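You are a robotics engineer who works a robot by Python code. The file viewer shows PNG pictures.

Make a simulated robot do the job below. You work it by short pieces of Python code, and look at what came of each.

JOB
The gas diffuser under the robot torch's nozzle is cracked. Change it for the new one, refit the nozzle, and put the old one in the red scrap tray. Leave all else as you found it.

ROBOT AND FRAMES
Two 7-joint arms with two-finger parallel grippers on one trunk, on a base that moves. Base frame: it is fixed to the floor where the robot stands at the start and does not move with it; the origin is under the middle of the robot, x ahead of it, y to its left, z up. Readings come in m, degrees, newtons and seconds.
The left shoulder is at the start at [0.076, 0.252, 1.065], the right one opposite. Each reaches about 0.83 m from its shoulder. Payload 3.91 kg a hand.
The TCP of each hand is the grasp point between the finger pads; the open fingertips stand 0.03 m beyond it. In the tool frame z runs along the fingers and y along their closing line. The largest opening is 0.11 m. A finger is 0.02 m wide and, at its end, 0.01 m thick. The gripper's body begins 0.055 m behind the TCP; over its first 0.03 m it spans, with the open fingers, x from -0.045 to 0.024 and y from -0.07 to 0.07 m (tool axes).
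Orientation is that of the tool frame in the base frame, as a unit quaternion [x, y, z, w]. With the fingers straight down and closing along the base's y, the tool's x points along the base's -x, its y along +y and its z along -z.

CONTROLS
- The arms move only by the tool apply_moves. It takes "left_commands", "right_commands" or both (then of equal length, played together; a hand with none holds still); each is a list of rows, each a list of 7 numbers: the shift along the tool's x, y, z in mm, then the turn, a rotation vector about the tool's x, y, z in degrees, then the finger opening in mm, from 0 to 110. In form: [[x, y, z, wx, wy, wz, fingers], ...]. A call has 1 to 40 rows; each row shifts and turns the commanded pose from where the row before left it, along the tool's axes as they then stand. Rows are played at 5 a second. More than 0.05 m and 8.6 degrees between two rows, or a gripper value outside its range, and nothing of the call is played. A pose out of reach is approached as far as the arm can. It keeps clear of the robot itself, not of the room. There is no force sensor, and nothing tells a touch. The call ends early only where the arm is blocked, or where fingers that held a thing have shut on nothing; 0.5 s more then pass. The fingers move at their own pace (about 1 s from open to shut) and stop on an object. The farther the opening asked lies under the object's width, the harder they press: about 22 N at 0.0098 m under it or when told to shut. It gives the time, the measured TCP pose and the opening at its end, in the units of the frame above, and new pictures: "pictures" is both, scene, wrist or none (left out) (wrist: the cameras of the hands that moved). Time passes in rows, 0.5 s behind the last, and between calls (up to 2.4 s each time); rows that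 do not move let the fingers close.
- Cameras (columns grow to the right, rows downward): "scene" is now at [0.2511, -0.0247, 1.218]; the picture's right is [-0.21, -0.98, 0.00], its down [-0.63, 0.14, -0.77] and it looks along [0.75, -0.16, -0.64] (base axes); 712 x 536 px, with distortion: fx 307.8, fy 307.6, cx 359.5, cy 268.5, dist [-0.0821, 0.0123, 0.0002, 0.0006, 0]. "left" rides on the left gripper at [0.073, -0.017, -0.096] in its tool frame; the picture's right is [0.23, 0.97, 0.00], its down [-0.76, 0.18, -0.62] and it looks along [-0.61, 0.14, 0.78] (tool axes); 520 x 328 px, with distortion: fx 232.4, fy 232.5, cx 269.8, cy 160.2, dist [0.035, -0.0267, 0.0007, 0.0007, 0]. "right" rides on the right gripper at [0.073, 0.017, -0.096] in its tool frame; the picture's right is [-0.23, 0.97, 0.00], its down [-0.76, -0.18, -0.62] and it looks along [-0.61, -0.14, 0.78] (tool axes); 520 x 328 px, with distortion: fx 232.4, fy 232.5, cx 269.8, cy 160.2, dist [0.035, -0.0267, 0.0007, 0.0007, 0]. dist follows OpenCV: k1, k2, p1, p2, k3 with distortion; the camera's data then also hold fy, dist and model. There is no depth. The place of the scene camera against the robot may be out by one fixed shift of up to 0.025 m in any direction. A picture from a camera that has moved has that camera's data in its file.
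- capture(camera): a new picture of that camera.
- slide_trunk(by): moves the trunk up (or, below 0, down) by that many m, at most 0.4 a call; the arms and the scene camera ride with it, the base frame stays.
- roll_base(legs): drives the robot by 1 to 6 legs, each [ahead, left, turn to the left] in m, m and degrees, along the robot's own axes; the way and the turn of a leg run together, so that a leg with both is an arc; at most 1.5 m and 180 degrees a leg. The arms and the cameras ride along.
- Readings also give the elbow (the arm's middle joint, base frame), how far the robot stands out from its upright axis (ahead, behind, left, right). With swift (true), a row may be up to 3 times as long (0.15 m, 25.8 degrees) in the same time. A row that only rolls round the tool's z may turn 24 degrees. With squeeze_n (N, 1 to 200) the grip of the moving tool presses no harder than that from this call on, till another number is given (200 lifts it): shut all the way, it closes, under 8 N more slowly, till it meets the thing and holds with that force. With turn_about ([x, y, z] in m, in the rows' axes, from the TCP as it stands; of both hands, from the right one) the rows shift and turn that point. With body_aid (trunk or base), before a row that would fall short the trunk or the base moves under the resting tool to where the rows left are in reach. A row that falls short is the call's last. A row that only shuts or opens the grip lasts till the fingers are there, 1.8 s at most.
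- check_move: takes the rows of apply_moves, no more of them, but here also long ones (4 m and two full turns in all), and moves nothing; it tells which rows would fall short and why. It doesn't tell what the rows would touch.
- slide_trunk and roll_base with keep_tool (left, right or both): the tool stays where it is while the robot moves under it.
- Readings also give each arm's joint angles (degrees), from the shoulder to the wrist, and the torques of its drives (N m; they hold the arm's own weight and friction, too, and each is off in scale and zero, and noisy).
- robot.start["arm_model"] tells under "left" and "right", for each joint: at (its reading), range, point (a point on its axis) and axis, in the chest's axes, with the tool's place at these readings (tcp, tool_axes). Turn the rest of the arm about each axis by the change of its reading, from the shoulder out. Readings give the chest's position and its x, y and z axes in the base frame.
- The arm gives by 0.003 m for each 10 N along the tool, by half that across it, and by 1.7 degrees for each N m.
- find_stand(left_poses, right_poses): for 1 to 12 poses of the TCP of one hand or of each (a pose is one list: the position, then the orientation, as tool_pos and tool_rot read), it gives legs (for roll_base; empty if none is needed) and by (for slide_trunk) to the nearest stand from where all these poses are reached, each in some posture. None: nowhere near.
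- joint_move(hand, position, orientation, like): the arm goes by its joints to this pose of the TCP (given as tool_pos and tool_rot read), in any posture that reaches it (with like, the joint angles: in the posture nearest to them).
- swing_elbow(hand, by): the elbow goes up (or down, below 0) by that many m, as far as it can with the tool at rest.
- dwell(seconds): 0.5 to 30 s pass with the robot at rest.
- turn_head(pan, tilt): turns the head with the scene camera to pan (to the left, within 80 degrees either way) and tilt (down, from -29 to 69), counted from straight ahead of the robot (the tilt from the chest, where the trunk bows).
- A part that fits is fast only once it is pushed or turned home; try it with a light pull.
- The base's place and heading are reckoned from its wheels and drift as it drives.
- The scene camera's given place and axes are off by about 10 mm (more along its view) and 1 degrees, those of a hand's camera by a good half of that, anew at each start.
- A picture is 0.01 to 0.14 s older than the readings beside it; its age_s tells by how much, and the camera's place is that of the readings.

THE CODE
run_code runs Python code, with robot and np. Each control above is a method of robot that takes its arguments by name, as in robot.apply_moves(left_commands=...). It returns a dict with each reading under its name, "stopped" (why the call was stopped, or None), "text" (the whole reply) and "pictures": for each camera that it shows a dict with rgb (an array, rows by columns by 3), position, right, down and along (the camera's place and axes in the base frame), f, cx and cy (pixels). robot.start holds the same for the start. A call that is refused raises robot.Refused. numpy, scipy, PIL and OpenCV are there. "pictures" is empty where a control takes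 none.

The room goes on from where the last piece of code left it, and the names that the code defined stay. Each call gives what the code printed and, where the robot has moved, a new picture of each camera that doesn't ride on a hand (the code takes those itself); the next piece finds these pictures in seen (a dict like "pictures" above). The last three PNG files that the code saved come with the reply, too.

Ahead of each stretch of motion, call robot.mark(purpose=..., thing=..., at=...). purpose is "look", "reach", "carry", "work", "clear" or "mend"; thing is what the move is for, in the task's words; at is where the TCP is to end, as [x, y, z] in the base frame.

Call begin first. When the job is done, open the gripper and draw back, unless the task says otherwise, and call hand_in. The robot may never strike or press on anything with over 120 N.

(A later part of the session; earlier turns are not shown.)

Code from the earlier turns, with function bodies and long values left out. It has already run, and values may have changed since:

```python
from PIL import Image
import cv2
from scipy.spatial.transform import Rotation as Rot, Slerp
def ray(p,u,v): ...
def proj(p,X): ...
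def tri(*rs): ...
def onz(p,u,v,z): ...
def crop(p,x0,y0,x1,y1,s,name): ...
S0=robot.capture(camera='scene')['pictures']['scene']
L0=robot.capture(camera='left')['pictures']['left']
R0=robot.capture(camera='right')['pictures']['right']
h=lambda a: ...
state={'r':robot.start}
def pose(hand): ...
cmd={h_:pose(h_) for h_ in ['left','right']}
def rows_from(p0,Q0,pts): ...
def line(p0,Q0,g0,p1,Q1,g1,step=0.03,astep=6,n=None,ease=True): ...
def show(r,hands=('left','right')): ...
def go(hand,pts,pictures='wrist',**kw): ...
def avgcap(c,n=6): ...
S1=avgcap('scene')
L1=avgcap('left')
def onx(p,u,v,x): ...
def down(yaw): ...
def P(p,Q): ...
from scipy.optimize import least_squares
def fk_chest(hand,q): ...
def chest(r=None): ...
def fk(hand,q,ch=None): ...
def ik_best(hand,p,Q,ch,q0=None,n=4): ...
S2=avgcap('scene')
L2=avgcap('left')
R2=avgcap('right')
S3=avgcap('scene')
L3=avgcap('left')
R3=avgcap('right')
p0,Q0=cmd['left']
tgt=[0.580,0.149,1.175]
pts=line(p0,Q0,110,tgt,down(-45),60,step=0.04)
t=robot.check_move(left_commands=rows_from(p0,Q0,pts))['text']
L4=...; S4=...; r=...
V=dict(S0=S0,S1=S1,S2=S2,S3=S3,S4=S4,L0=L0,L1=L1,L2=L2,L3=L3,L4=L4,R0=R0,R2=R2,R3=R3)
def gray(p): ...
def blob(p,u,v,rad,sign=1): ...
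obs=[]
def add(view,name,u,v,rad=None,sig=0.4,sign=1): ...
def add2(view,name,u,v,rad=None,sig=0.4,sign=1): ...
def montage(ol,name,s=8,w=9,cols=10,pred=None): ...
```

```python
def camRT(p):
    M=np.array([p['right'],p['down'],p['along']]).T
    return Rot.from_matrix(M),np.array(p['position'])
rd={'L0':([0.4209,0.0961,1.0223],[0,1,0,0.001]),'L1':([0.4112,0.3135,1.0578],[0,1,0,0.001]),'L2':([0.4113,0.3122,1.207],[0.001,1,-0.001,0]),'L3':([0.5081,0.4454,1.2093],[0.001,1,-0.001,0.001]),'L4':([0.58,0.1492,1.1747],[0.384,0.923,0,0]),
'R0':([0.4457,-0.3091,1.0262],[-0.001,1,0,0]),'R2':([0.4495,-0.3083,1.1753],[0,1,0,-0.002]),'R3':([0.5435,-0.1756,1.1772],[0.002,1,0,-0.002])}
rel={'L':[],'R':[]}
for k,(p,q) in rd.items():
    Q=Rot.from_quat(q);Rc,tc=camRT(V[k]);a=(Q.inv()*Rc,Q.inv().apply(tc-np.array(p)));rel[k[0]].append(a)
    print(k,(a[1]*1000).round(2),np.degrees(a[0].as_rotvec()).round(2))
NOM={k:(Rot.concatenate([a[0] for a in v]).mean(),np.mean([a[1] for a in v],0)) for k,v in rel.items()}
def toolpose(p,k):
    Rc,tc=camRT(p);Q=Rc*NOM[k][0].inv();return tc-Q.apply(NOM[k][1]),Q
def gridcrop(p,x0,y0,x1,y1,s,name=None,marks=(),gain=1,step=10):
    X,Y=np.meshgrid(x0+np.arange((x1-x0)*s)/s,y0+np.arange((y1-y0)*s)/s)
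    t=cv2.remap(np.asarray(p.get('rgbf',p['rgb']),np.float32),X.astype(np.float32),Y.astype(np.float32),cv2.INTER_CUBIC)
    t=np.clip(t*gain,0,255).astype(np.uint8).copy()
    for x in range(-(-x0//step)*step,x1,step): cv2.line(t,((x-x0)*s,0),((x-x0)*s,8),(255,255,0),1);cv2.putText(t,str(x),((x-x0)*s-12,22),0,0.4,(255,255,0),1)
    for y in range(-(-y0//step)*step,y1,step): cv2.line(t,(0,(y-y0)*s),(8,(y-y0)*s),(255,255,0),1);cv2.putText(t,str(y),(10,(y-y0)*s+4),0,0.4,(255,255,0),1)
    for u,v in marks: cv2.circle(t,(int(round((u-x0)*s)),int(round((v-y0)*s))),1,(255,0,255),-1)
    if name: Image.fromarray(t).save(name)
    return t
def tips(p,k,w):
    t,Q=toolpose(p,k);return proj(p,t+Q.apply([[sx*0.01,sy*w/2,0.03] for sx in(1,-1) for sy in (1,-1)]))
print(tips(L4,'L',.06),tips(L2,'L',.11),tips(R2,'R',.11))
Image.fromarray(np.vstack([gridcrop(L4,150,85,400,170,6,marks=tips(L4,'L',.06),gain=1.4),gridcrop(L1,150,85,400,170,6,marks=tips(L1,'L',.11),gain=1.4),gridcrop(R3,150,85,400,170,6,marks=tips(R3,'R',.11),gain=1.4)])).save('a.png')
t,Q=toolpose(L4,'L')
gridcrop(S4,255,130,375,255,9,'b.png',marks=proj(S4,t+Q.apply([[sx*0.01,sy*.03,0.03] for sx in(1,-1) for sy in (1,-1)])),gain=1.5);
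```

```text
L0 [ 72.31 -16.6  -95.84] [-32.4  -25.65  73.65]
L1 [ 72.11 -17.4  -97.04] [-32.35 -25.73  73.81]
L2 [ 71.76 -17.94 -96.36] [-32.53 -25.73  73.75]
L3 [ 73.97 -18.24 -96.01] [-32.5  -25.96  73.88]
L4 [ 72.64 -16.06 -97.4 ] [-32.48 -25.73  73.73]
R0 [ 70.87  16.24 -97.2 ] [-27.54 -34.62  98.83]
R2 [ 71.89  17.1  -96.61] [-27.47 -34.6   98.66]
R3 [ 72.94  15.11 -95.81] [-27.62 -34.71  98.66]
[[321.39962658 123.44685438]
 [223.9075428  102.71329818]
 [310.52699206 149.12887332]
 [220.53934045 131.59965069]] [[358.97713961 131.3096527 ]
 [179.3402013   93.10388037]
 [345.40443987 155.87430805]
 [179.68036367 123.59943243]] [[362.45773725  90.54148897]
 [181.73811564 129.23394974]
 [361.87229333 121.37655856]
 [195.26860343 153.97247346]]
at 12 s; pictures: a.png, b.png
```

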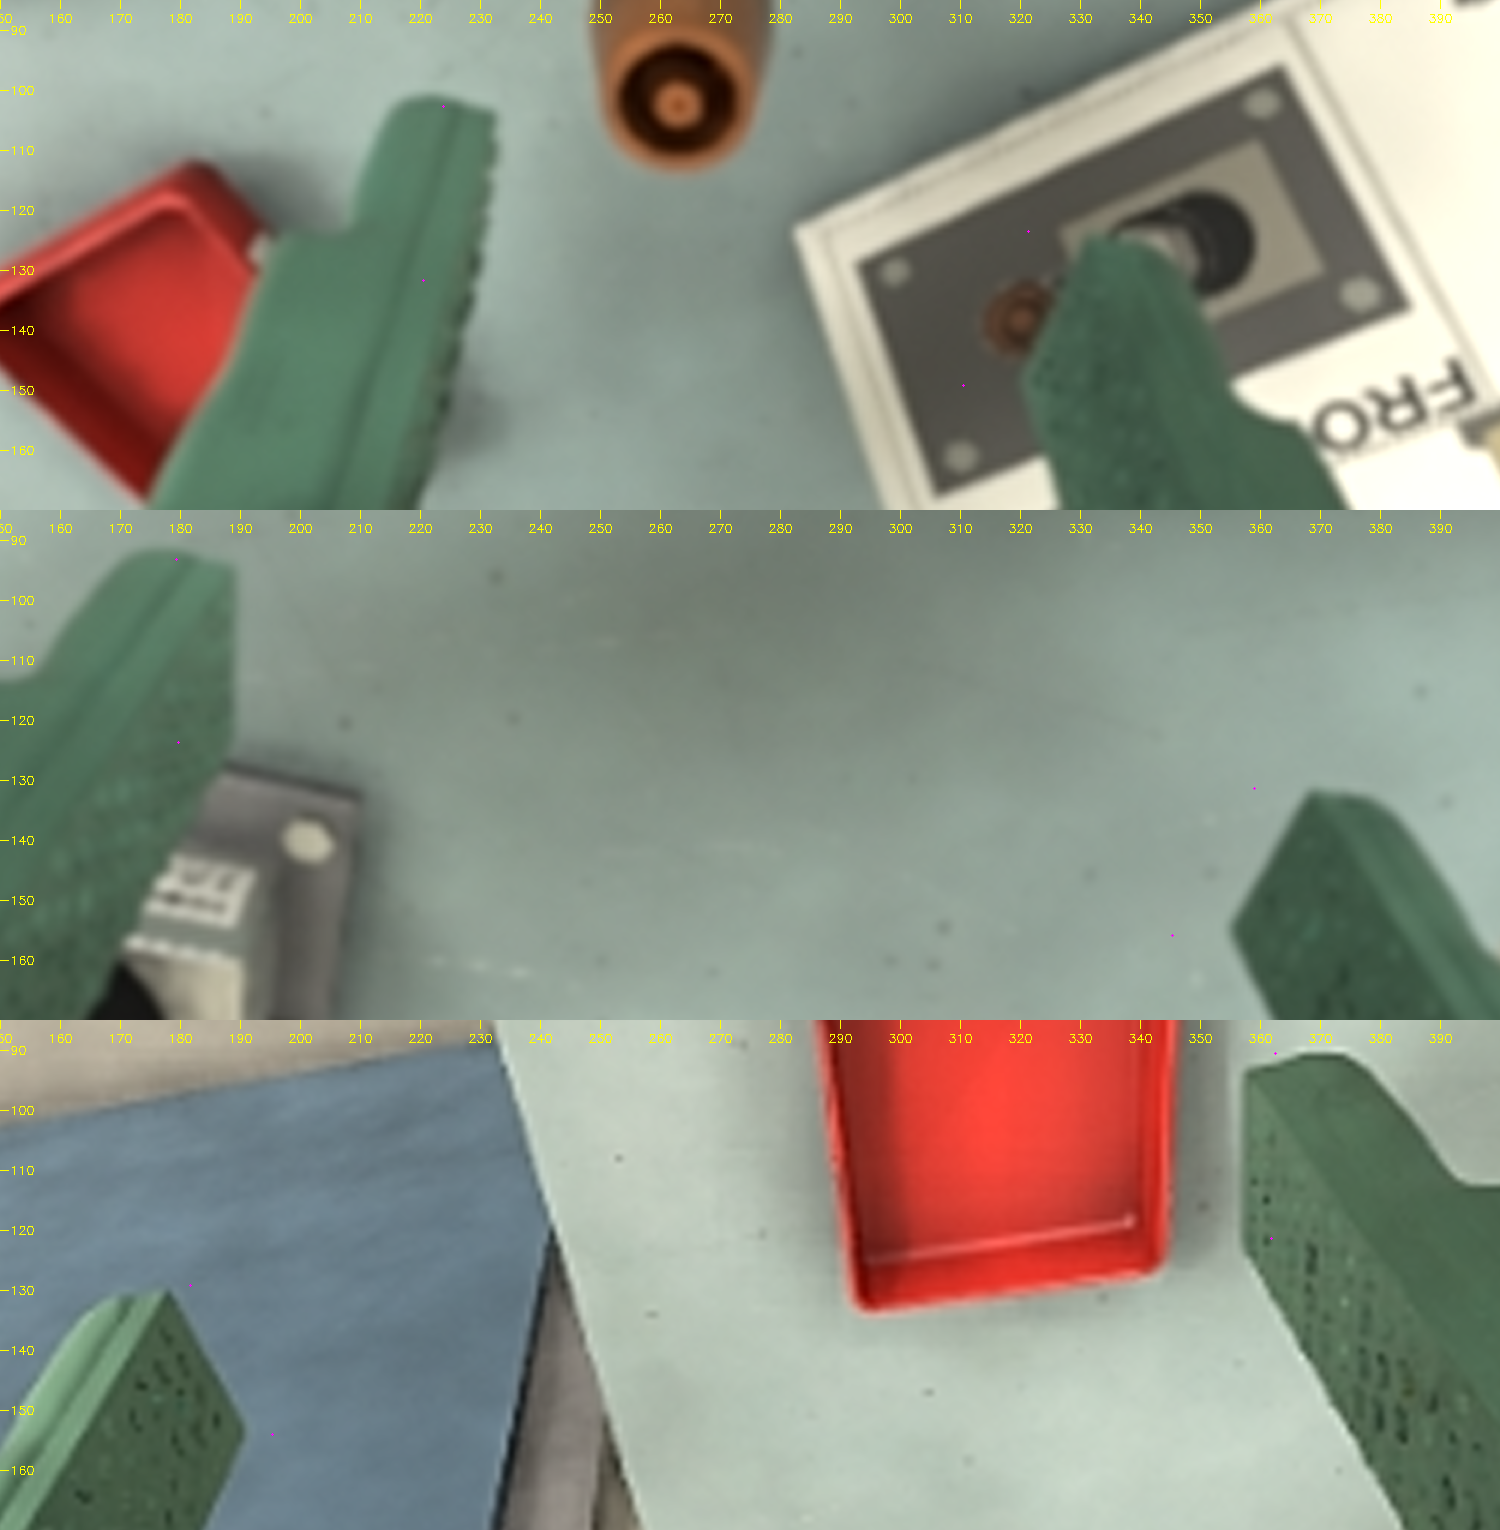

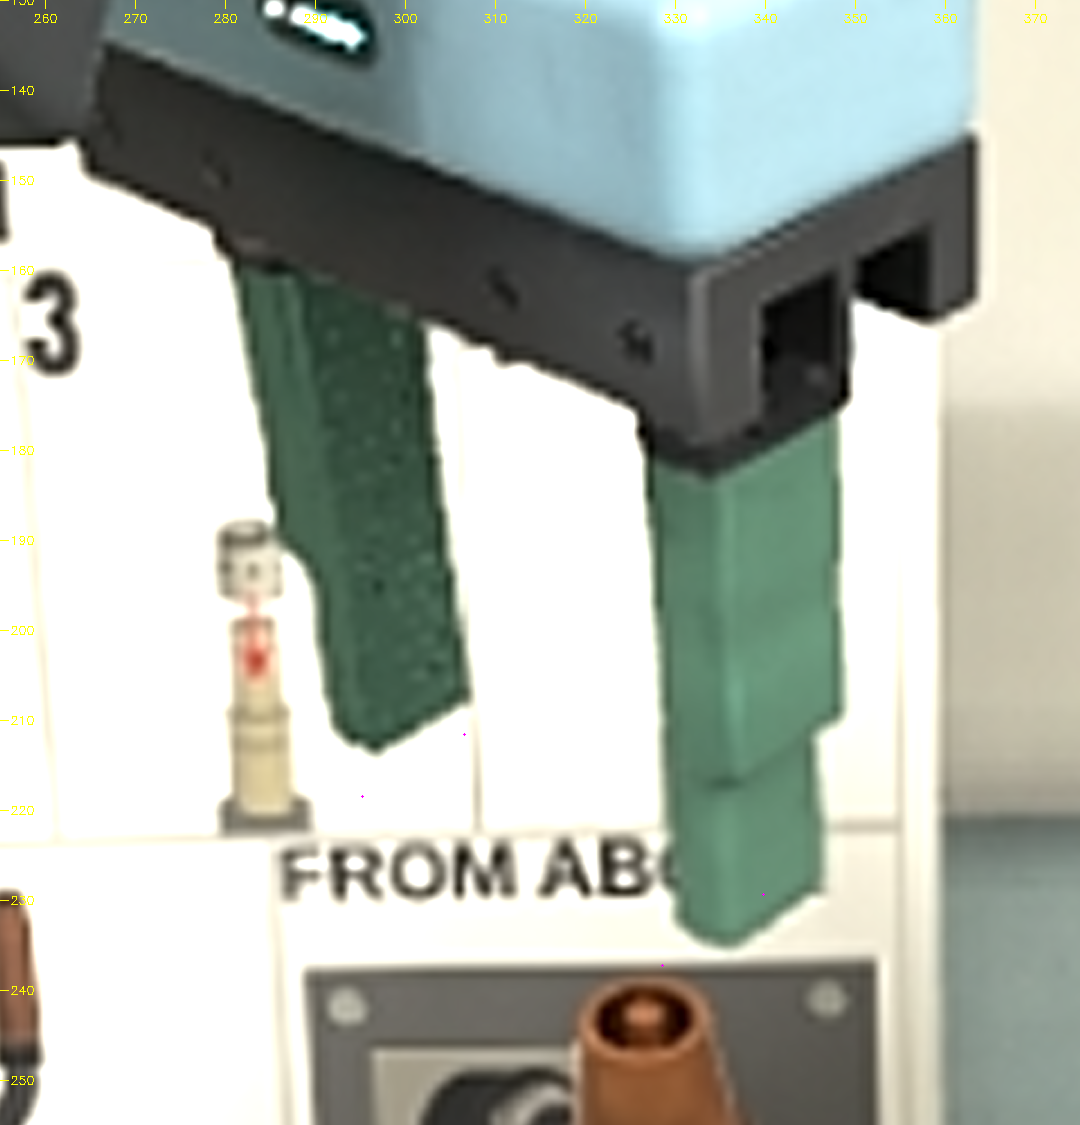

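```python
add('L1','FL',197.8,174.2); add('S2','ntop',385.8,296.7); add('S3','ntop',326.5,243.6)
add('S0','sgBR',246.8,261.3,sig=.8);add('S3','sgBR',359.8,284.2,sig=.8)
obs[:]=[o for o in obs if o[1]!='tcL']
TR={k:(np.array(p),Rot.from_quat(q)) for k,(p,q) in rd.items()}
pre={'S0','S1','S2','L0','L1','L2','R0','R2'}
tobs=[] # view, toolview, kind, args, u, v, sig
def tip(view,tv,sx,sy,w,u,v,sig=0.6): tobs.append((view,tv,'tip',(sx,sy,w),u,v,sig))
def scr(view,tv,i,sy,u,v,sig=0.6): tobs.append((view,tv,'scr',(i,sy),u,v,sig))
tip('L4','L4',1,-1,.06,233,103.6);tip('L4','L4',1,1,.06,330.6,124.2);tip('L4','L4',-1,1,.06,320,148.2)
tip('L1','L1',1,-1,.11,189.2,94.2);tip('L1','L1',-1,-1,.11,189,122,1);tip('L1','L1',1,1,.11,368.2,131.5);tip('L1','L1',-1,1,.11,354.9,154.8)
tip('R3','R3',1,1,.11,357.2,93.5);tip('R3','R3',-1,1,.11,357.2,122.5);tip('R3','R3',1,-1,.11,178,129.8);tip('R3','R3',-1,-1,.11,191,153.3)
tip('S4','L4',1,1,.06,296.7,214);tip('S4','L4',-1,1,.06,307.3,207.8)
for (i,sy),(u,v) in {(1,-1):(247,430),(0,-1):(432,453),(0,1):(811,505),(1,1):(943,522)}.items(): scr('L4','L4',i,sy,h(u),h(v))
for (i,sy),(u,v) in {(1,1):(866,428),(0,1):(680,451),(0,-1):(303,500),(1,-1):(171,517)}.items(): scr('R3','R3',i,sy,h(u),h(v))
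scr('S4','L4',1,-1,325.6,168);scr('S4','L4',0,-1,310.9,162);scr('S4','L4',0,1,278.8,149.1)
alias={'S4':'S3'}
def pj(K,Rc,tc,X):
    c=(np.atleast_2d(X)-tc)@Rc;x=c[:,0]/c[:,2];y=c[:,1]/c[:,2];k1,k2,p1,p2,_=K['dist'];r2=x*x+y*y;d=1+k1*r2+k2*r2*r2
    return np.stack([K['f']*(x*d+2*p1*x*y+p2*(r2+2*x*x))+K['cx'],K['fy']*(y*d+p1*(r2+2*y*y)+2*p2*x*y)+K['cy']],1)
def rm(v): return cv2.Rodrigues(np.radians(np.asarray(v,float)))[0]
SOL={}
def solveBA(verbose=True):
    vs=sorted({alias.get(o[0],o[0]) for o in obs}|{alias.get(o[0],o[0]) for o in tobs}|{o[1] for o in tobs}|{k for k in TR})
    names=sorted({o[1] for o in obs if sum(q[1]==o[1] for q in obs)>1})
    blocks={'cS':np.zeros(6),'cL':np.zeros(6),'cR':np.zeros(6),'sh':np.zeros(3),'drift':np.zeros(3),'g':np.array([10,0,30,24,30,53,-62.])}
    for v in vs: blocks['v'+v]=np.zeros(6)
    for n in names: blocks['p'+n]=tri(*[ray(V[o[0]],o[2],o[3]) for o in obs if o[1]==n])[0]*1000
    for k in blocks:
        if k in SOL: blocks[k]=SOL[k]
    idx={};i=0
    for k,b in blocks.items(): idx[k]=slice(i,i+len(b));i+=len(b)
    base={}
    for v in vs:
        if v[0]=='S': Rc,tc=camRT(V[v]);base[v]=(Rc.as_matrix(),tc*1000)
        else:
            t,Q=toolpose(V[v],v[0])
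            if v in TR: t=(t+TR[v][0])/2;Q=Rot.concatenate([Q,TR[v][1]]).mean()
            base[v]=(Q.as_matrix(),t*1000)
    nom={k:(NOM[k][0].as_matrix(),NOM[k][1]*1000) for k in NOM}
    def build(x):
        cams={};tools={}
        for v in vs:
            R,t=base[v];e=x[idx['v'+v]];R=rm(e[3:])@R;t=t+e[:3]
            if v in pre:
                d=x[idx['drift']];D=rm([0,0,d[2]]);R=D@R;t=D@t+[d[0],d[1],0]
            if v[0]!='S': tools[v]=(R,t);t=t+R@nom[v[0]][1];R=R@nom[v[0]][0]
            else: t=t+x[idx['sh']]
            c=x[idx['c'+v[0]]];cams[v]=(R@rm(c[3:]),t+R@c[:3])
        return cams,tools
    use=[o for o in obs if o[1] in names]
    def f(x):
        cams,tools=build(x);res=[];g=x[idx['g']]
        for v,n,u,w,s in use: res.append((pj(V[v],*cams[alias.get(v,v)],x[idx['p'+n]])[0]-[u,w])/s)
        for v,tv,kind,a,u,w,s in tobs:
            X=[a[0]*g[0],a[1]*(a[2]*500+g[1]),g[2]] if kind=='tip' else [g[3],a[1]*g[4+a[0]],g[6]]
            R,t=tools[tv];res.append((pj(V[v],*cams[alias.get(v,v)],R@X+t)[0]-[u,w])/s)
        res+=[x[idx['cS']]/[7,7,12,1,1,1],x[idx['cL']]/[4,4,6,.7,.7,.7],x[idx['cR']]/[4,4,6,.7,.7,.7],x[idx['sh']]/4,x[idx['drift']]/[6,6,.7],(g-[10,0,30,24,30,53,-62])/[.7,.5,.7,1.5,20,20,20]]
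        for v in vs: res.append(x[idx['v'+v]]/([.7,.7,.7,.12,.12,.12] if v[0]=='S' else [.5,.5,.5,.1,.1,.1]))
        return np.concatenate(res)
    o=least_squares(f,np.concatenate(list(blocks.values())),loss='soft_l1',f_scale=2,max_nfev=25)
    cov=np.linalg.inv(o.jac.T@o.jac);sd=np.sqrt(np.diag(cov))
    for k in blocks: SOL[k]=o.x[idx[k]]
    global CAMS,TOOLS; CAMS,TOOLS=build(o.x)
    if verbose:
        print('cost',o.cost,'n',len(o.fun)-len(o.x))
        for k in blocks:
            if k[0]!='v': print(k,SOL[k].round(2),'+-',sd[idx[k]].round(2))
        for j,ob in enumerate(use+tobs):
            e=o.fun[2*j:2*j+2]
            if np.abs(e).max()>2: print('  big',ob[:4],e.round(1))
np.set_printoptions(suppress=True,linewidth=160)
solveBA()
R,t=TOOLS['L4'];print(t,R.T@(SOL['pntop']-t))
```

```text
cost 20.70002700233955 n 161
cS [-6.28  3.78 -2.04  0.26  0.03 -0.25] +- [2.41 3.38 2.81 0.19 0.15 0.12]
cL [-5.74  0.07 -0.47 -0.02 -0.07  0.29] +- [0.3  0.58 1.02 0.15 0.12 0.08]
cR [ 2.72 -0.88 -1.59 -0.25  0.03 -0.39] +- [0.27 0.6  1.02 0.17 0.12 0.09]
sh [-3.82 -5.21 -2.62] +- [2.14 2.51 3.58]
drift [-3.13 -5.48  0.22] +- [0.76 1.51 0.13]
g [  9.48   0.31  29.93  23.16  24.93  45.39 -63.45] +- [0.15 0.31 0.69 0.46 0.24 0.41 0.92]
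pBL [507.14   5.22 881.77] +- [1.03 0.8  1.49]
pBR [504.42 -59.01 881.97] +- [1.08 0.87 1.52]
pFL [612.84 228.91 869.3 ] +- [1.6  0.97 2.32]
pFR [606.17 106.13 872.2 ] +- [1.29 0.8  1.85]
pNL [541.17 232.08 872.16] +- [1.02 0.72 1.44]
pNR [536.17 109.14 872.21] +- [1.02 0.74 1.46]
pdtop [505.48 -26.61 894.93] +- [1.05 0.83 1.5 ]
pntop [ 573.46  140.93 1110.7 ] +- [0.74 0.55 1.21]
psBL [746.41 224.68 889.93] +- [1.92 0.97 2.4 ]
psBR [739.32 108.5  890.1 ] +- [1.41 0.84 1.83]
psTL [779.29 222.77 947.77] +- [4.28 1.17 4.64]
psTR [772.74 106.55 947.25] +- [1.43 0.83 1.75]
psgBR [722.41  82.68 862.33] +- [1.7  1.   2.17]
[ 580.28180095  149.64119082 1175.17700744] [ -1.38685523 -10.96203979  64.48240201]
at 12 s; pictures: none, as the robot has not moved
```

```python
def PJ(v,X): return pj(V[v],*CAMS[alias.get(v,v)],np.array(X,float))
def ring(c,r,z,n=36):
    a=np.linspace(0,2*np.pi,n,endpoint=False);return np.stack([c[0]+r*np.cos(a),c[1]+r*np.sin(a),np.full(n,z)],1)
def RAY(v,u,w):
    R,t=CAMS[alias.get(v,v)];p=dict(V[v]);p.update(position=t,right=R[:,0],down=R[:,1],along=R[:,2]);return ray(p,u,w)
def ONZ(v,u,w,z):
    o,d=RAY(v,u,w);return (o+d*(z-o[2])/d[2]).round(1)
def hcat(ims,name):
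    H=max(i.shape[0] for i in ims);Image.fromarray(np.hstack([np.pad(i,((0,H-i.shape[0]),(0,4),(0,0))) for i in ims])).save(name)
N=SOL['pntop'];M=np.vstack([ring(N,9.5,N[2]),ring(N,12.5,N[2]-22),ring(N,12.5,N[2]-84)])
hcat([gridcrop(S1,355,205,395,295,10,marks=PJ('S1',M),gain=1.3),gridcrop(S3,310,230,350,305,10,marks=PJ('S3',M),gain=1.3),gridcrop(L4,240,40,290,120,10,marks=PJ('L4',M),gain=1.3),gridcrop(L3,0,30,35,90,10,marks=PJ('L3',M),gain=1.3)],'a.png')
```

```text
at 12 s; pictures: a.png
```

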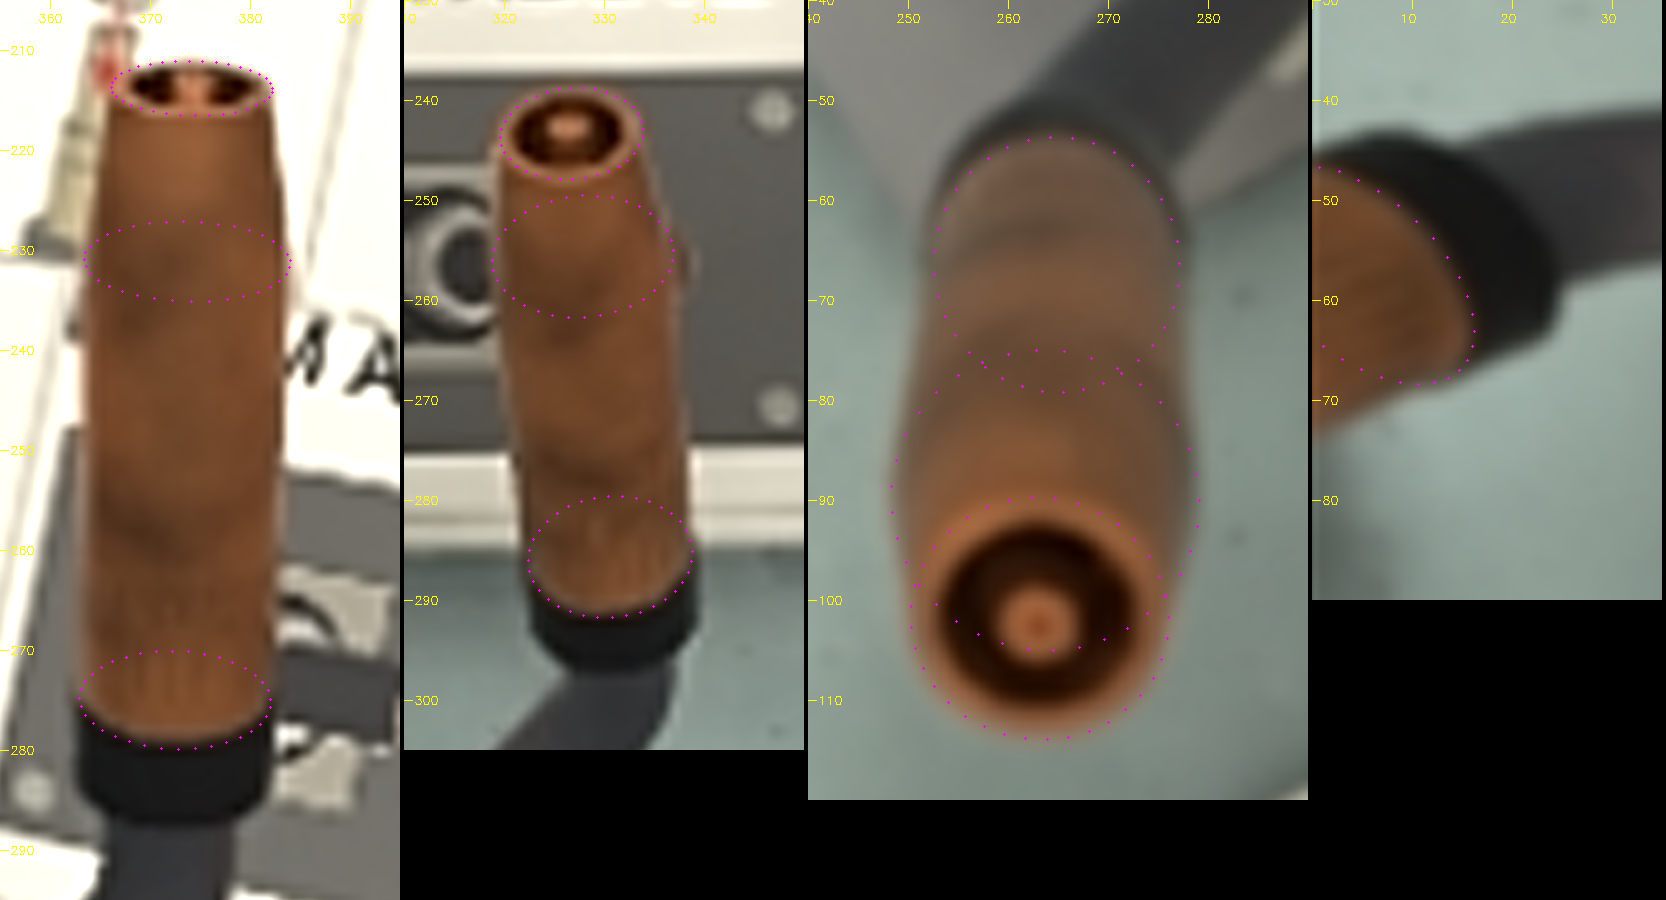

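```python
def spline(way,step=0.03,astep=6,n=None):
    """smooth path through (p,Q,g) waypoints"""
    from scipy.interpolate import PchipInterpolator
    ps=np.array([w[0] for w in way],float);Q0=way[0][1]
    rv=np.array([(Q0.inv()*w[1]).as_rotvec() for w in way]);gs=np.array([w[2] for w in way],float)
    d=np.maximum(np.linalg.norm(np.diff(ps,axis=0),axis=1)/step,np.degrees(np.linalg.norm(np.diff(rv,axis=0),axis=1))/astep)
    s=np.r_[0,np.cumsum(d)];F=PchipInterpolator(s,np.c_[ps,rv,gs])
    n=n or int(np.ceil(s[-1]*1.4));out=[]
    for i in range(1,n+1):
        t=i/n;t=0.35*t+0.65*(0.5-0.5*np.cos(np.pi*t));y=F(t*s[-1]);out.append((y[:3],Q0*Rot.from_rotvec(y[3:6]),float(np.clip(y[6],0,110))))
    return out
def snap(k,hand,scene=True):
    K=hand[0].upper()+str(k);V[K]=avgcap(hand);TR[K]=pose(hand)
    if scene: V['S'+str(k)]=avgcap('scene');alias['S'+str(k)]='S3'
    CM[K]=cmd[hand];JQ[K]=state['r'][hand+'_joint angles']
    print('chest',state['r']['chest position'],'scene',V['S'+str(k)]['position'] if scene else '')
CM={};JQ={}
p0,Q0=cmd['left'];NG=np.array([0.5732,0.1406,1.075])
robot.mark(purpose='reach',thing='nozzle',at=list(NG))
r=go('left',spline([(p0,Q0,60),([NG[0],NG[1],1.14],Q0,52),(NG,Q0,42)],step=0.018),pictures='none')
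snap(5,'left');solveBA(False)
print(TOOLS['L5'][1])
N=SOL['pntop'];M=np.vstack([ring(N,9.3,N[2]),ring(N,12.2,N[2]-22),ring(N,12.2,N[2]-83.5)])
hcat([gridcrop(V['S5'],295,220,365,320,8,marks=PJ('S3',M),gain=1.3),gridcrop(V['L5'],210,80,340,240,6,marks=PJ('L5',M),gain=1.3)],'a.png')
```

```text
t 14.0 stopped None
left [0.5731, 0.1395, 1.0732] [0.384, 0.923, 0.002, -0.001] 0.0427 
  q [110.0, 12.1, -88.8, 86.0, 94.1, -92.7, 29.0] 
  tau [25.25, 0.45, 10.41, 0.12, 0.04, 0.01, -0.01] elbow [0.4602, 0.4272, 1.2462]
  err mm [-0.1 -1.1 -1.8] deg [ 0.26  0.02 -0.18]
chest [0.1099, 0.1349, 1.2279] scene [0.2646 0.1244 1.3783]
[ 573.72818508  139.56918203 1072.63994448]
at 14 s; pictures: scene, a.png
```

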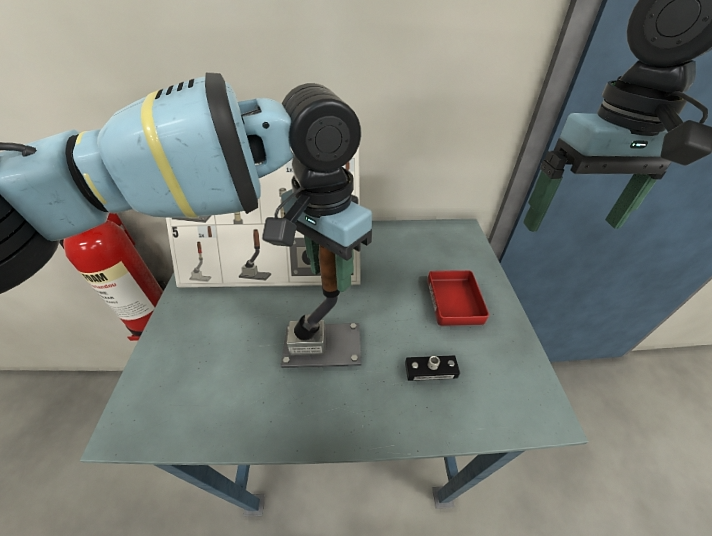

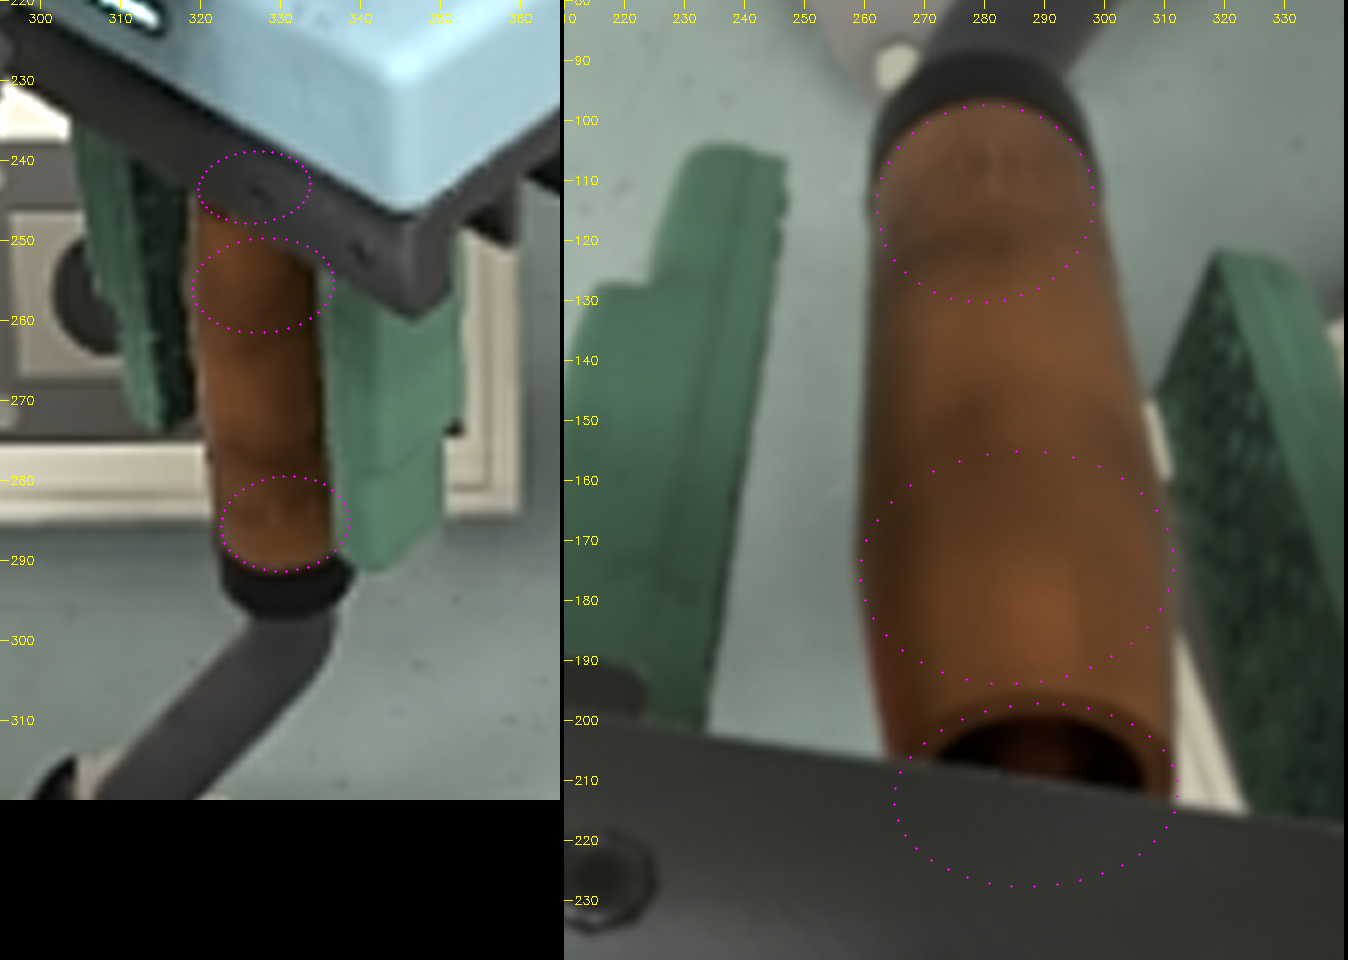

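```python
def wrench(hand,r,r0):
    q=r[hand+'_joint angles'];p,R,pts,axs=fk(hand,q,chest(r))
    J=np.vstack([np.cross(axs,p-pts).T,axs.T])
    dt=np.array(r[hand+'_joint torques'])-np.array(r0[hand+'_joint torques'])
    W=1/np.array([1,1,.6,.6,.15,.15,.05])
    return np.linalg.lstsq(J[:3].T*W[:,None],dt*W,rcond=None)[0].round(1)
rfree=state['r'];Q0=cmd['left'][1]
NG=np.array([0.5729,0.1417,1.075])
robot.mark(purpose='reach',thing='nozzle',at=list(NG))
r=go('left',[(NG,Q0,34),(NG,Q0,0)],pictures='none');print(wrench('left',r,rfree));rg=r
snap(6,'left')
robot.mark(purpose='work',thing='nozzle',at=list(NG+[0,0,0.02]))
r=go('left',line(NG,Q0,0,NG+[0,0,0.02],Q0,0,n=6),pictures='none');print(wrench('left',r,rfree))
snap(7,'left')
hcat([gridcrop(V['S7'],295,220,365,320,6,gain=1.3),gridcrop(V['L6'],220,70,340,240,5,gain=1.3),gridcrop(V['L7'],220,70,340,240,5,gain=1.3)],'a.png')
```

```text
t 14.7 stopped None
left [0.5722, 0.1397, 1.0733] [0.384, 0.923, 0.002, -0.001] 0.025 
  q [110.0, 12.3, -88.7, 86.1, 94.0, -92.6, 29.0] 
  tau [23.43, 0.61, 9.55, 0.04, 0.08, -0.35, 0.02] elbow [0.4619, 0.4264, 1.2487]
  err mm [-0.7 -2.  -1.7] deg [ 0.26  0.02 -0.18]
[-0.7  1.6 -2.5]
chest [0.1097, 0.1348, 1.228] scene [0.2644 0.1243 1.3784]
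t 16.2 stopped None
left [0.5739, 0.1407, 1.099] [0.384, 0.923, 0.002, -0.001] 0.025 
  q [112.0, 12.0, -87.8, 85.0, 96.1, -94.2, 28.4] 
  tau [25.57, 0.06, 10.61, -0.48, 0.03, -0.08, -0.03] elbow [0.456, 0.4222, 1.2648]
  err mm [ 1. -1.  4.] deg [ 0.26  0.02 -0.18]
[0.1 0.4 0.8]
chest [0.1096, 0.1348, 1.2306] scene [0.2632 0.1245 1.3801]
at 16 s; pictures: scene, a.png
```

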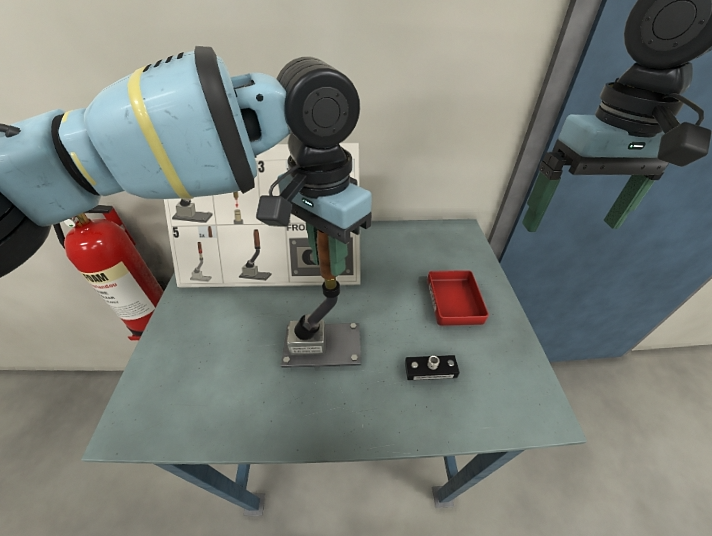

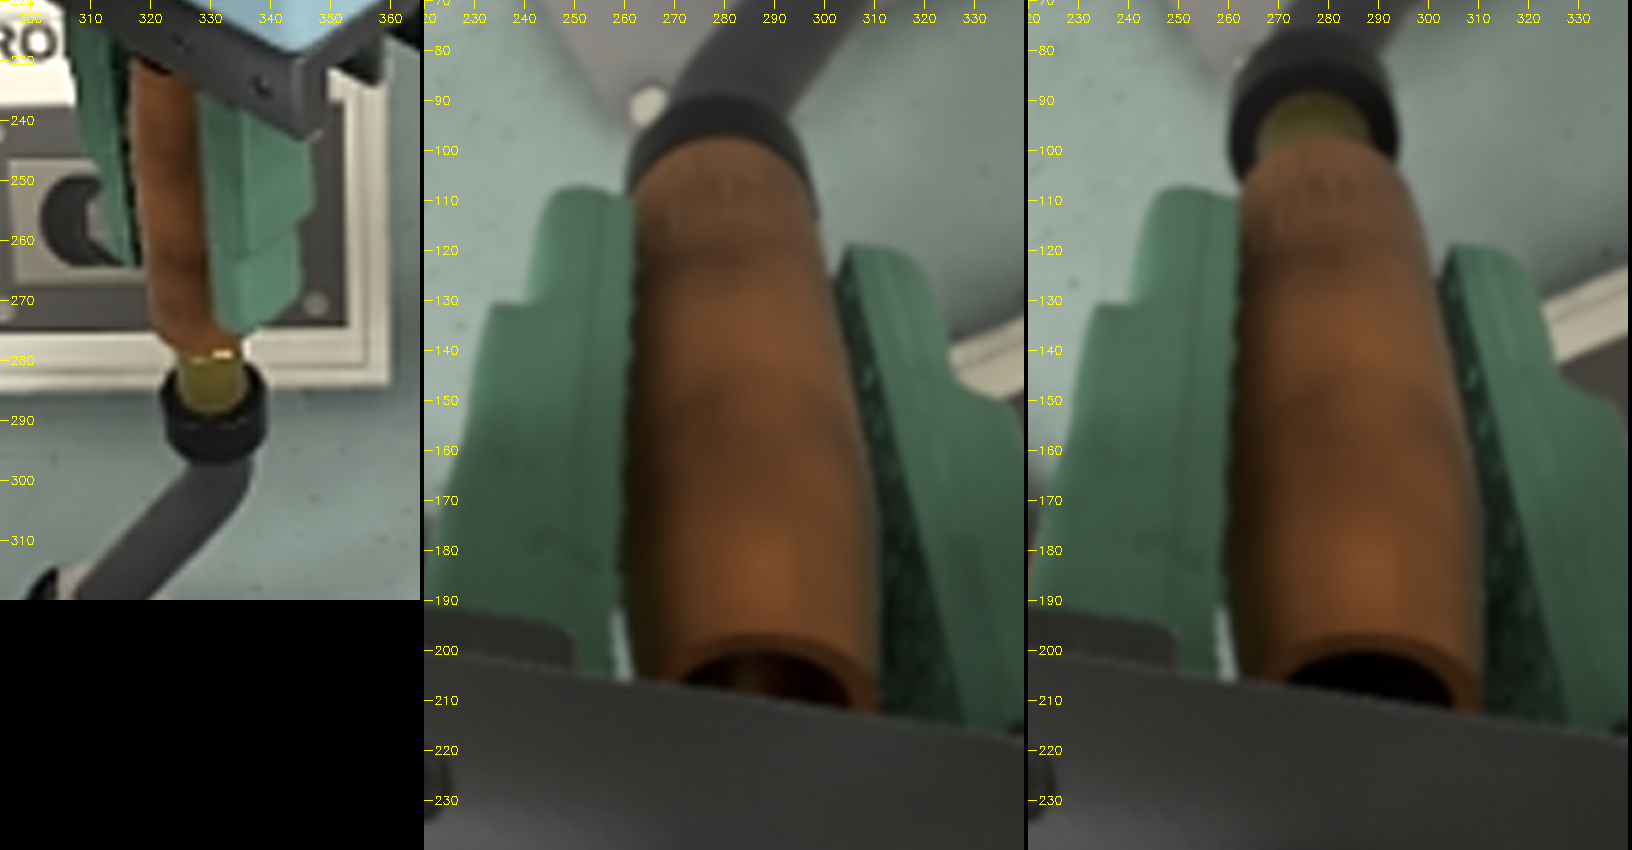

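```python
p0,Q0=cmd['left'];NU=np.array([NG[0],NG[1],1.178])
robot.mark(purpose='work',thing='nozzle',at=list(NU))
r=go('left',line(p0,Q0,0,NU,Q0,0,step=0.012),pictures='none');print(wrench('left',r,rfree))
snap(8,'left')
hcat([gridcrop(V['S8'],295,170,365,320,7,gain=1.3),gridcrop(V['L8'],220,40,340,240,5,gain=1.3)],'a.png')
```

```text
t 18.7 stopped None
left [0.5732, 0.14, 1.177] [0.384, 0.923, 0.002, -0.001] 0.025 
  q [119.0, 10.4, -83.6, 80.4, 101.8, -100.9, 26.7] 
  tau [25.07, 0.6, 10.23, -1.39, 0.09, -0.17, 0.07] elbow [0.4525, 0.4128, 1.3044]
  err mm [ 0.3 -1.7 -1. ] deg [ 0.26  0.02 -0.18]
[0.  1.  0.2]
chest [0.1097, 0.1349, 1.2301] scene [0.2635 0.1245 1.3795]
at 19 s; pictures: scene, a.png
```

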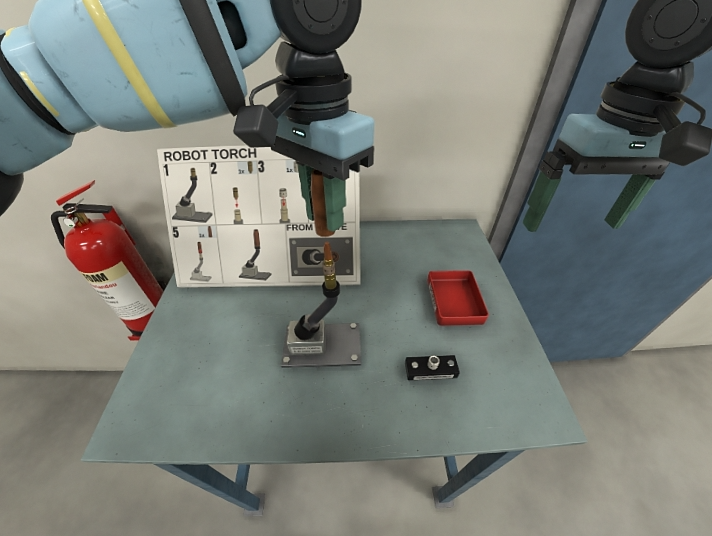

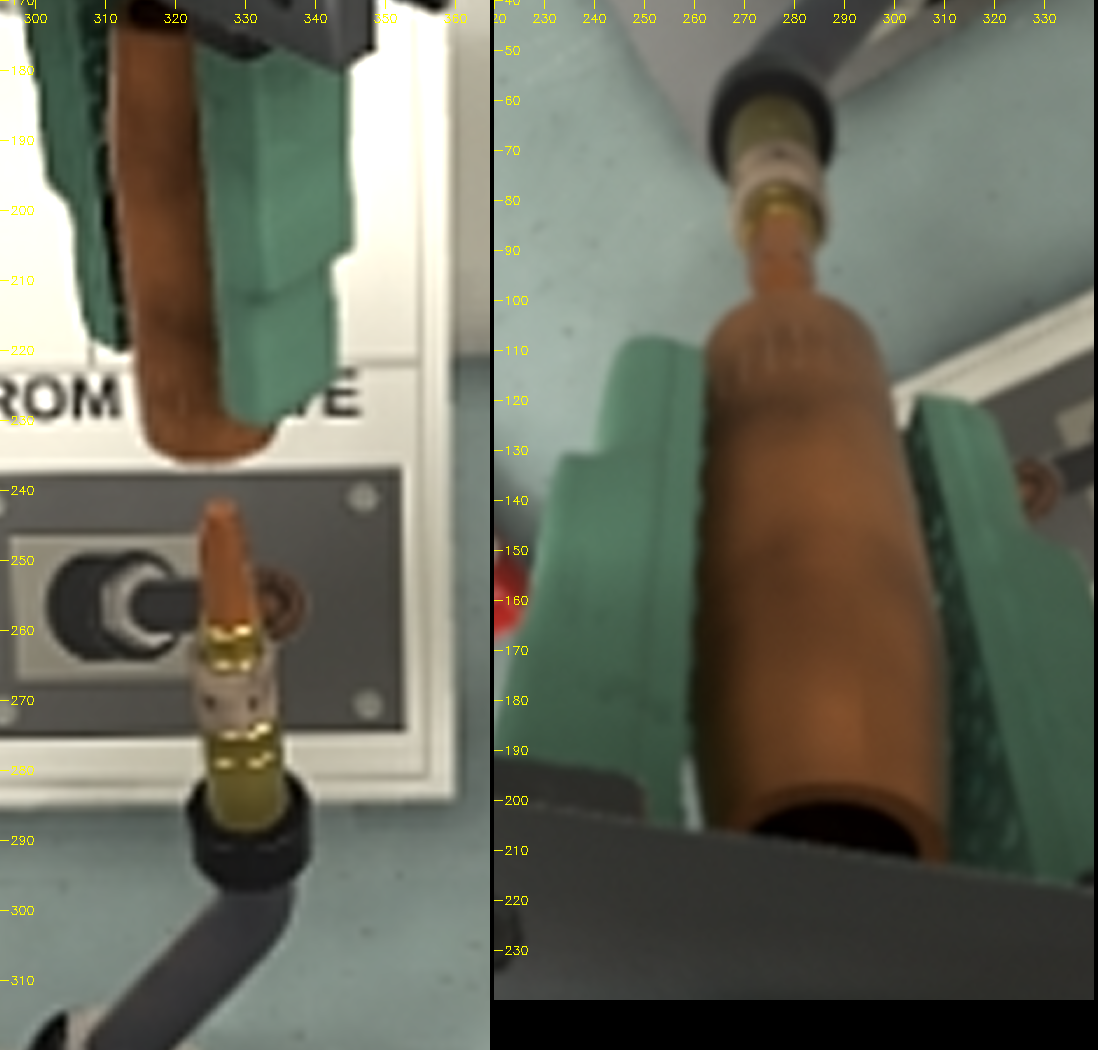

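```python
p0,Q0=cmd['left'];PK=np.array([0.545,0.42,1.178])
pts=line(p0,Q0,0,PK,Q0,0,step=0.04)
t=robot.check_move(left_commands=rows_from(p0,Q0,pts))['text'];print(t)
if 'every row' in t:
    robot.mark(purpose='carry',thing='nozzle',at=list(PK))
    r=go('left',pts,pictures='none')
snap(9,'left')
p0,Q0=pose('right')
print(robot.check_move(right_commands=rows_from(p0,Q0,line(p0,Q0,110,[0.573,0.141,1.17],down(45),50,step=0.04)))['text'])
qa=np.array(state['r']['right_joint angles'])
for tg in [[0.573,0.141,1.2],[0.56,0.06,1.19]]:
    qb=ik_best('right',np.array(tg),down(45),chest(),q0=[135,20,-100,85,110,-88,20],n=1)[0];print(qb)
    for s in np.linspace(0,1,7):
        p,R,pts_,_=fk('right',qa+(qb-qa)*s);print(p.round(3),R[:,2].round(2),pts_[3].round(2))
N=SOL['pntop'];M=np.vstack([ring(N,8.2,1052),ring(N,8.2,1068),ring(N,12.5,1027),ring(N,2.5,1111)])
hcat([gridcrop(V['S9'],310,230,350,305,14,gain=1.3),gridcrop(V['S9'],310,230,350,305,14,gain=1.3,marks=PJ('S3',M))],'a.png')
```

```text
every row is in reach
t 21.0 stopped None
left [0.5443, 0.4197, 1.177] [0.384, 0.923, 0.001, -0.001] 0.025 
  q [117.7, 53.7, -80.8, 104.5, 102.1, -106.6, 8.1] 
  tau [20.78, -3.36, 9.66, -0.82, -0.01, -0.16, 0.05] elbow [0.3427, 0.6367, 1.2745]
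  err mm [-0.7 -0.3 -1. ] deg [ 0.15  0.06 -0.18]
chest [0.1098, 0.135, 1.2302] scene [0.2634 0.1247 1.3795]
right hand would fall short: row 6, 7, 8, 9, 10, 11 (row 6: joint 2 at its end (1 is at the shoulder); short by 0.012 m and 1.0 degrees; another posture of the arm reaches the last pose; with body_aid the robot looks for a place from which the rows are in reach)
[ 134.    7. -101.   77.  119.  -90.   21.]
[ 0.543 -0.176  1.178] [ 0. -0. -1.] [ 0.28 -0.33  1.43]
[ 0.511 -0.331  1.198] [ 0.17  0.21 -0.96] [ 0.17 -0.41  1.37]
[ 0.502 -0.362  1.133] [ 0.24  0.51 -0.83] [ 0.15 -0.45  1.25]
[ 0.555 -0.263  1.085] [ 0.13  0.75 -0.65] [ 0.23 -0.43  1.16]
[ 0.6   -0.093  1.11 ] [-0.12  0.77 -0.63] [ 0.35 -0.36  1.16]
[0.591 0.061 1.162] [-0.24  0.49 -0.84] [ 0.43 -0.25  1.25]
[0.569 0.143 1.203] [-0. -0. -1.] [ 0.42 -0.13  1.38]
[ 137.   21. -106.   91.  119.  -86.   20.]
[ 0.543 -0.176  1.178] [ 0. -0. -1.] [ 0.28 -0.33  1.43]
[ 0.507 -0.321  1.199] [ 0.15  0.18 -0.97] [ 0.17 -0.41  1.38]
[ 0.49  -0.352  1.145] [ 0.22  0.45 -0.86] [ 0.14 -0.45  1.28]
[ 0.529 -0.269  1.1  ] [ 0.14  0.68 -0.72] [ 0.2  -0.44  1.19]
[ 0.569 -0.126  1.114] [-0.07  0.71 -0.7 ] [ 0.31 -0.39  1.18]
[0.569 0.002 1.153] [-0.18  0.47 -0.87] [ 0.4  -0.31  1.26]
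[0.562 0.057 1.19 ] [ 0.  0. -1.] [ 0.41 -0.21  1.39]
at 21 s; pictures: scene, a.png
```

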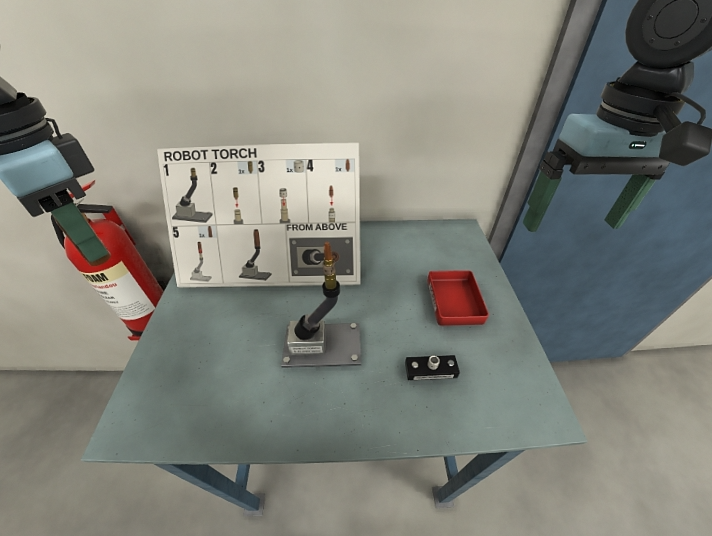

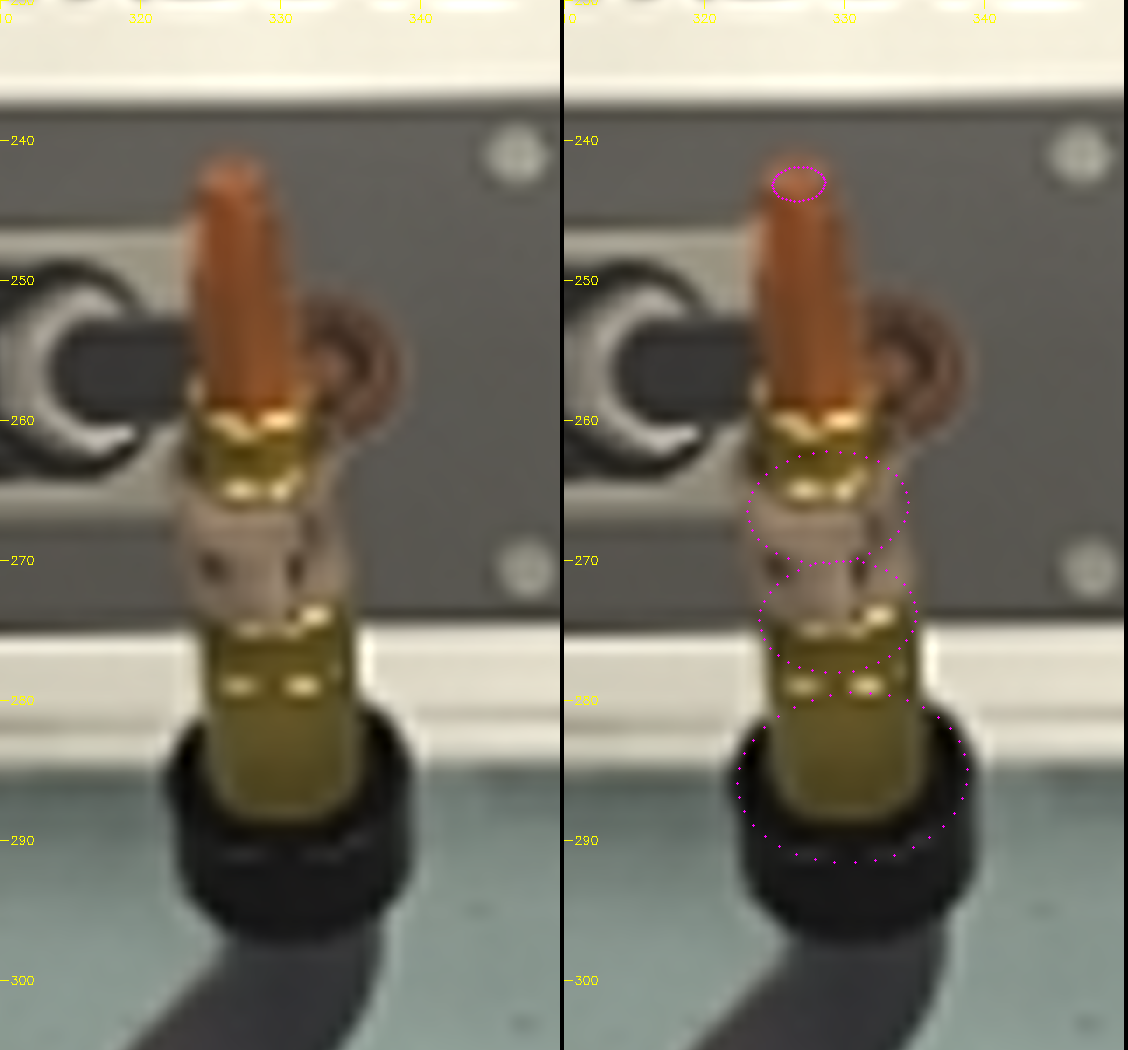

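```python
tg=[0.565,0.07,1.20]
robot.mark(purpose='reach',thing='old gas diffuser',at=tg)
try:
    r=robot.joint_move(hand='right',position=tg,orientation=[float(x) for x in down(45).as_quat()],like=[125,20,-90,90,110,-95,24]);state['r']=r;show(r)
    cmd['right']=(np.array(tg),down(45))
    snap(10,'right');crop(V['R10'],0,0,520,328,2,'a.png')
except robot.Refused as e: print('refused',e)
```

```text
t 27.4 stopped None
left [0.5448, 0.4193, 1.1767] [0.384, 0.923, 0.002, -0.001] 0.025 
  q [117.5, 53.6, -80.9, 104.4, 101.9, -106.4, 8.0] 
  tau [20.03, -2.28, 9.93, -0.86, 0.07, -0.09, 0.0] elbow [0.3456, 0.6361, 1.2755]
right [0.5639, 0.0703, 1.1986] [-0.383, 0.924, 0.001, 0.0] 0.1103 
  q [129.7, 19.7, -95.0, 87.8, 112.7, -94.1, 22.7] 
  tau [17.8, -0.02, 10.48, -2.58, -0.18, -0.19, -0.04] elbow [0.4247, -0.2038, 1.3528]
chest [0.1099, 0.1349, 1.2294] scene [0.2628 0.1245 1.3802]
at 27 s; pictures: scene, a.png
```

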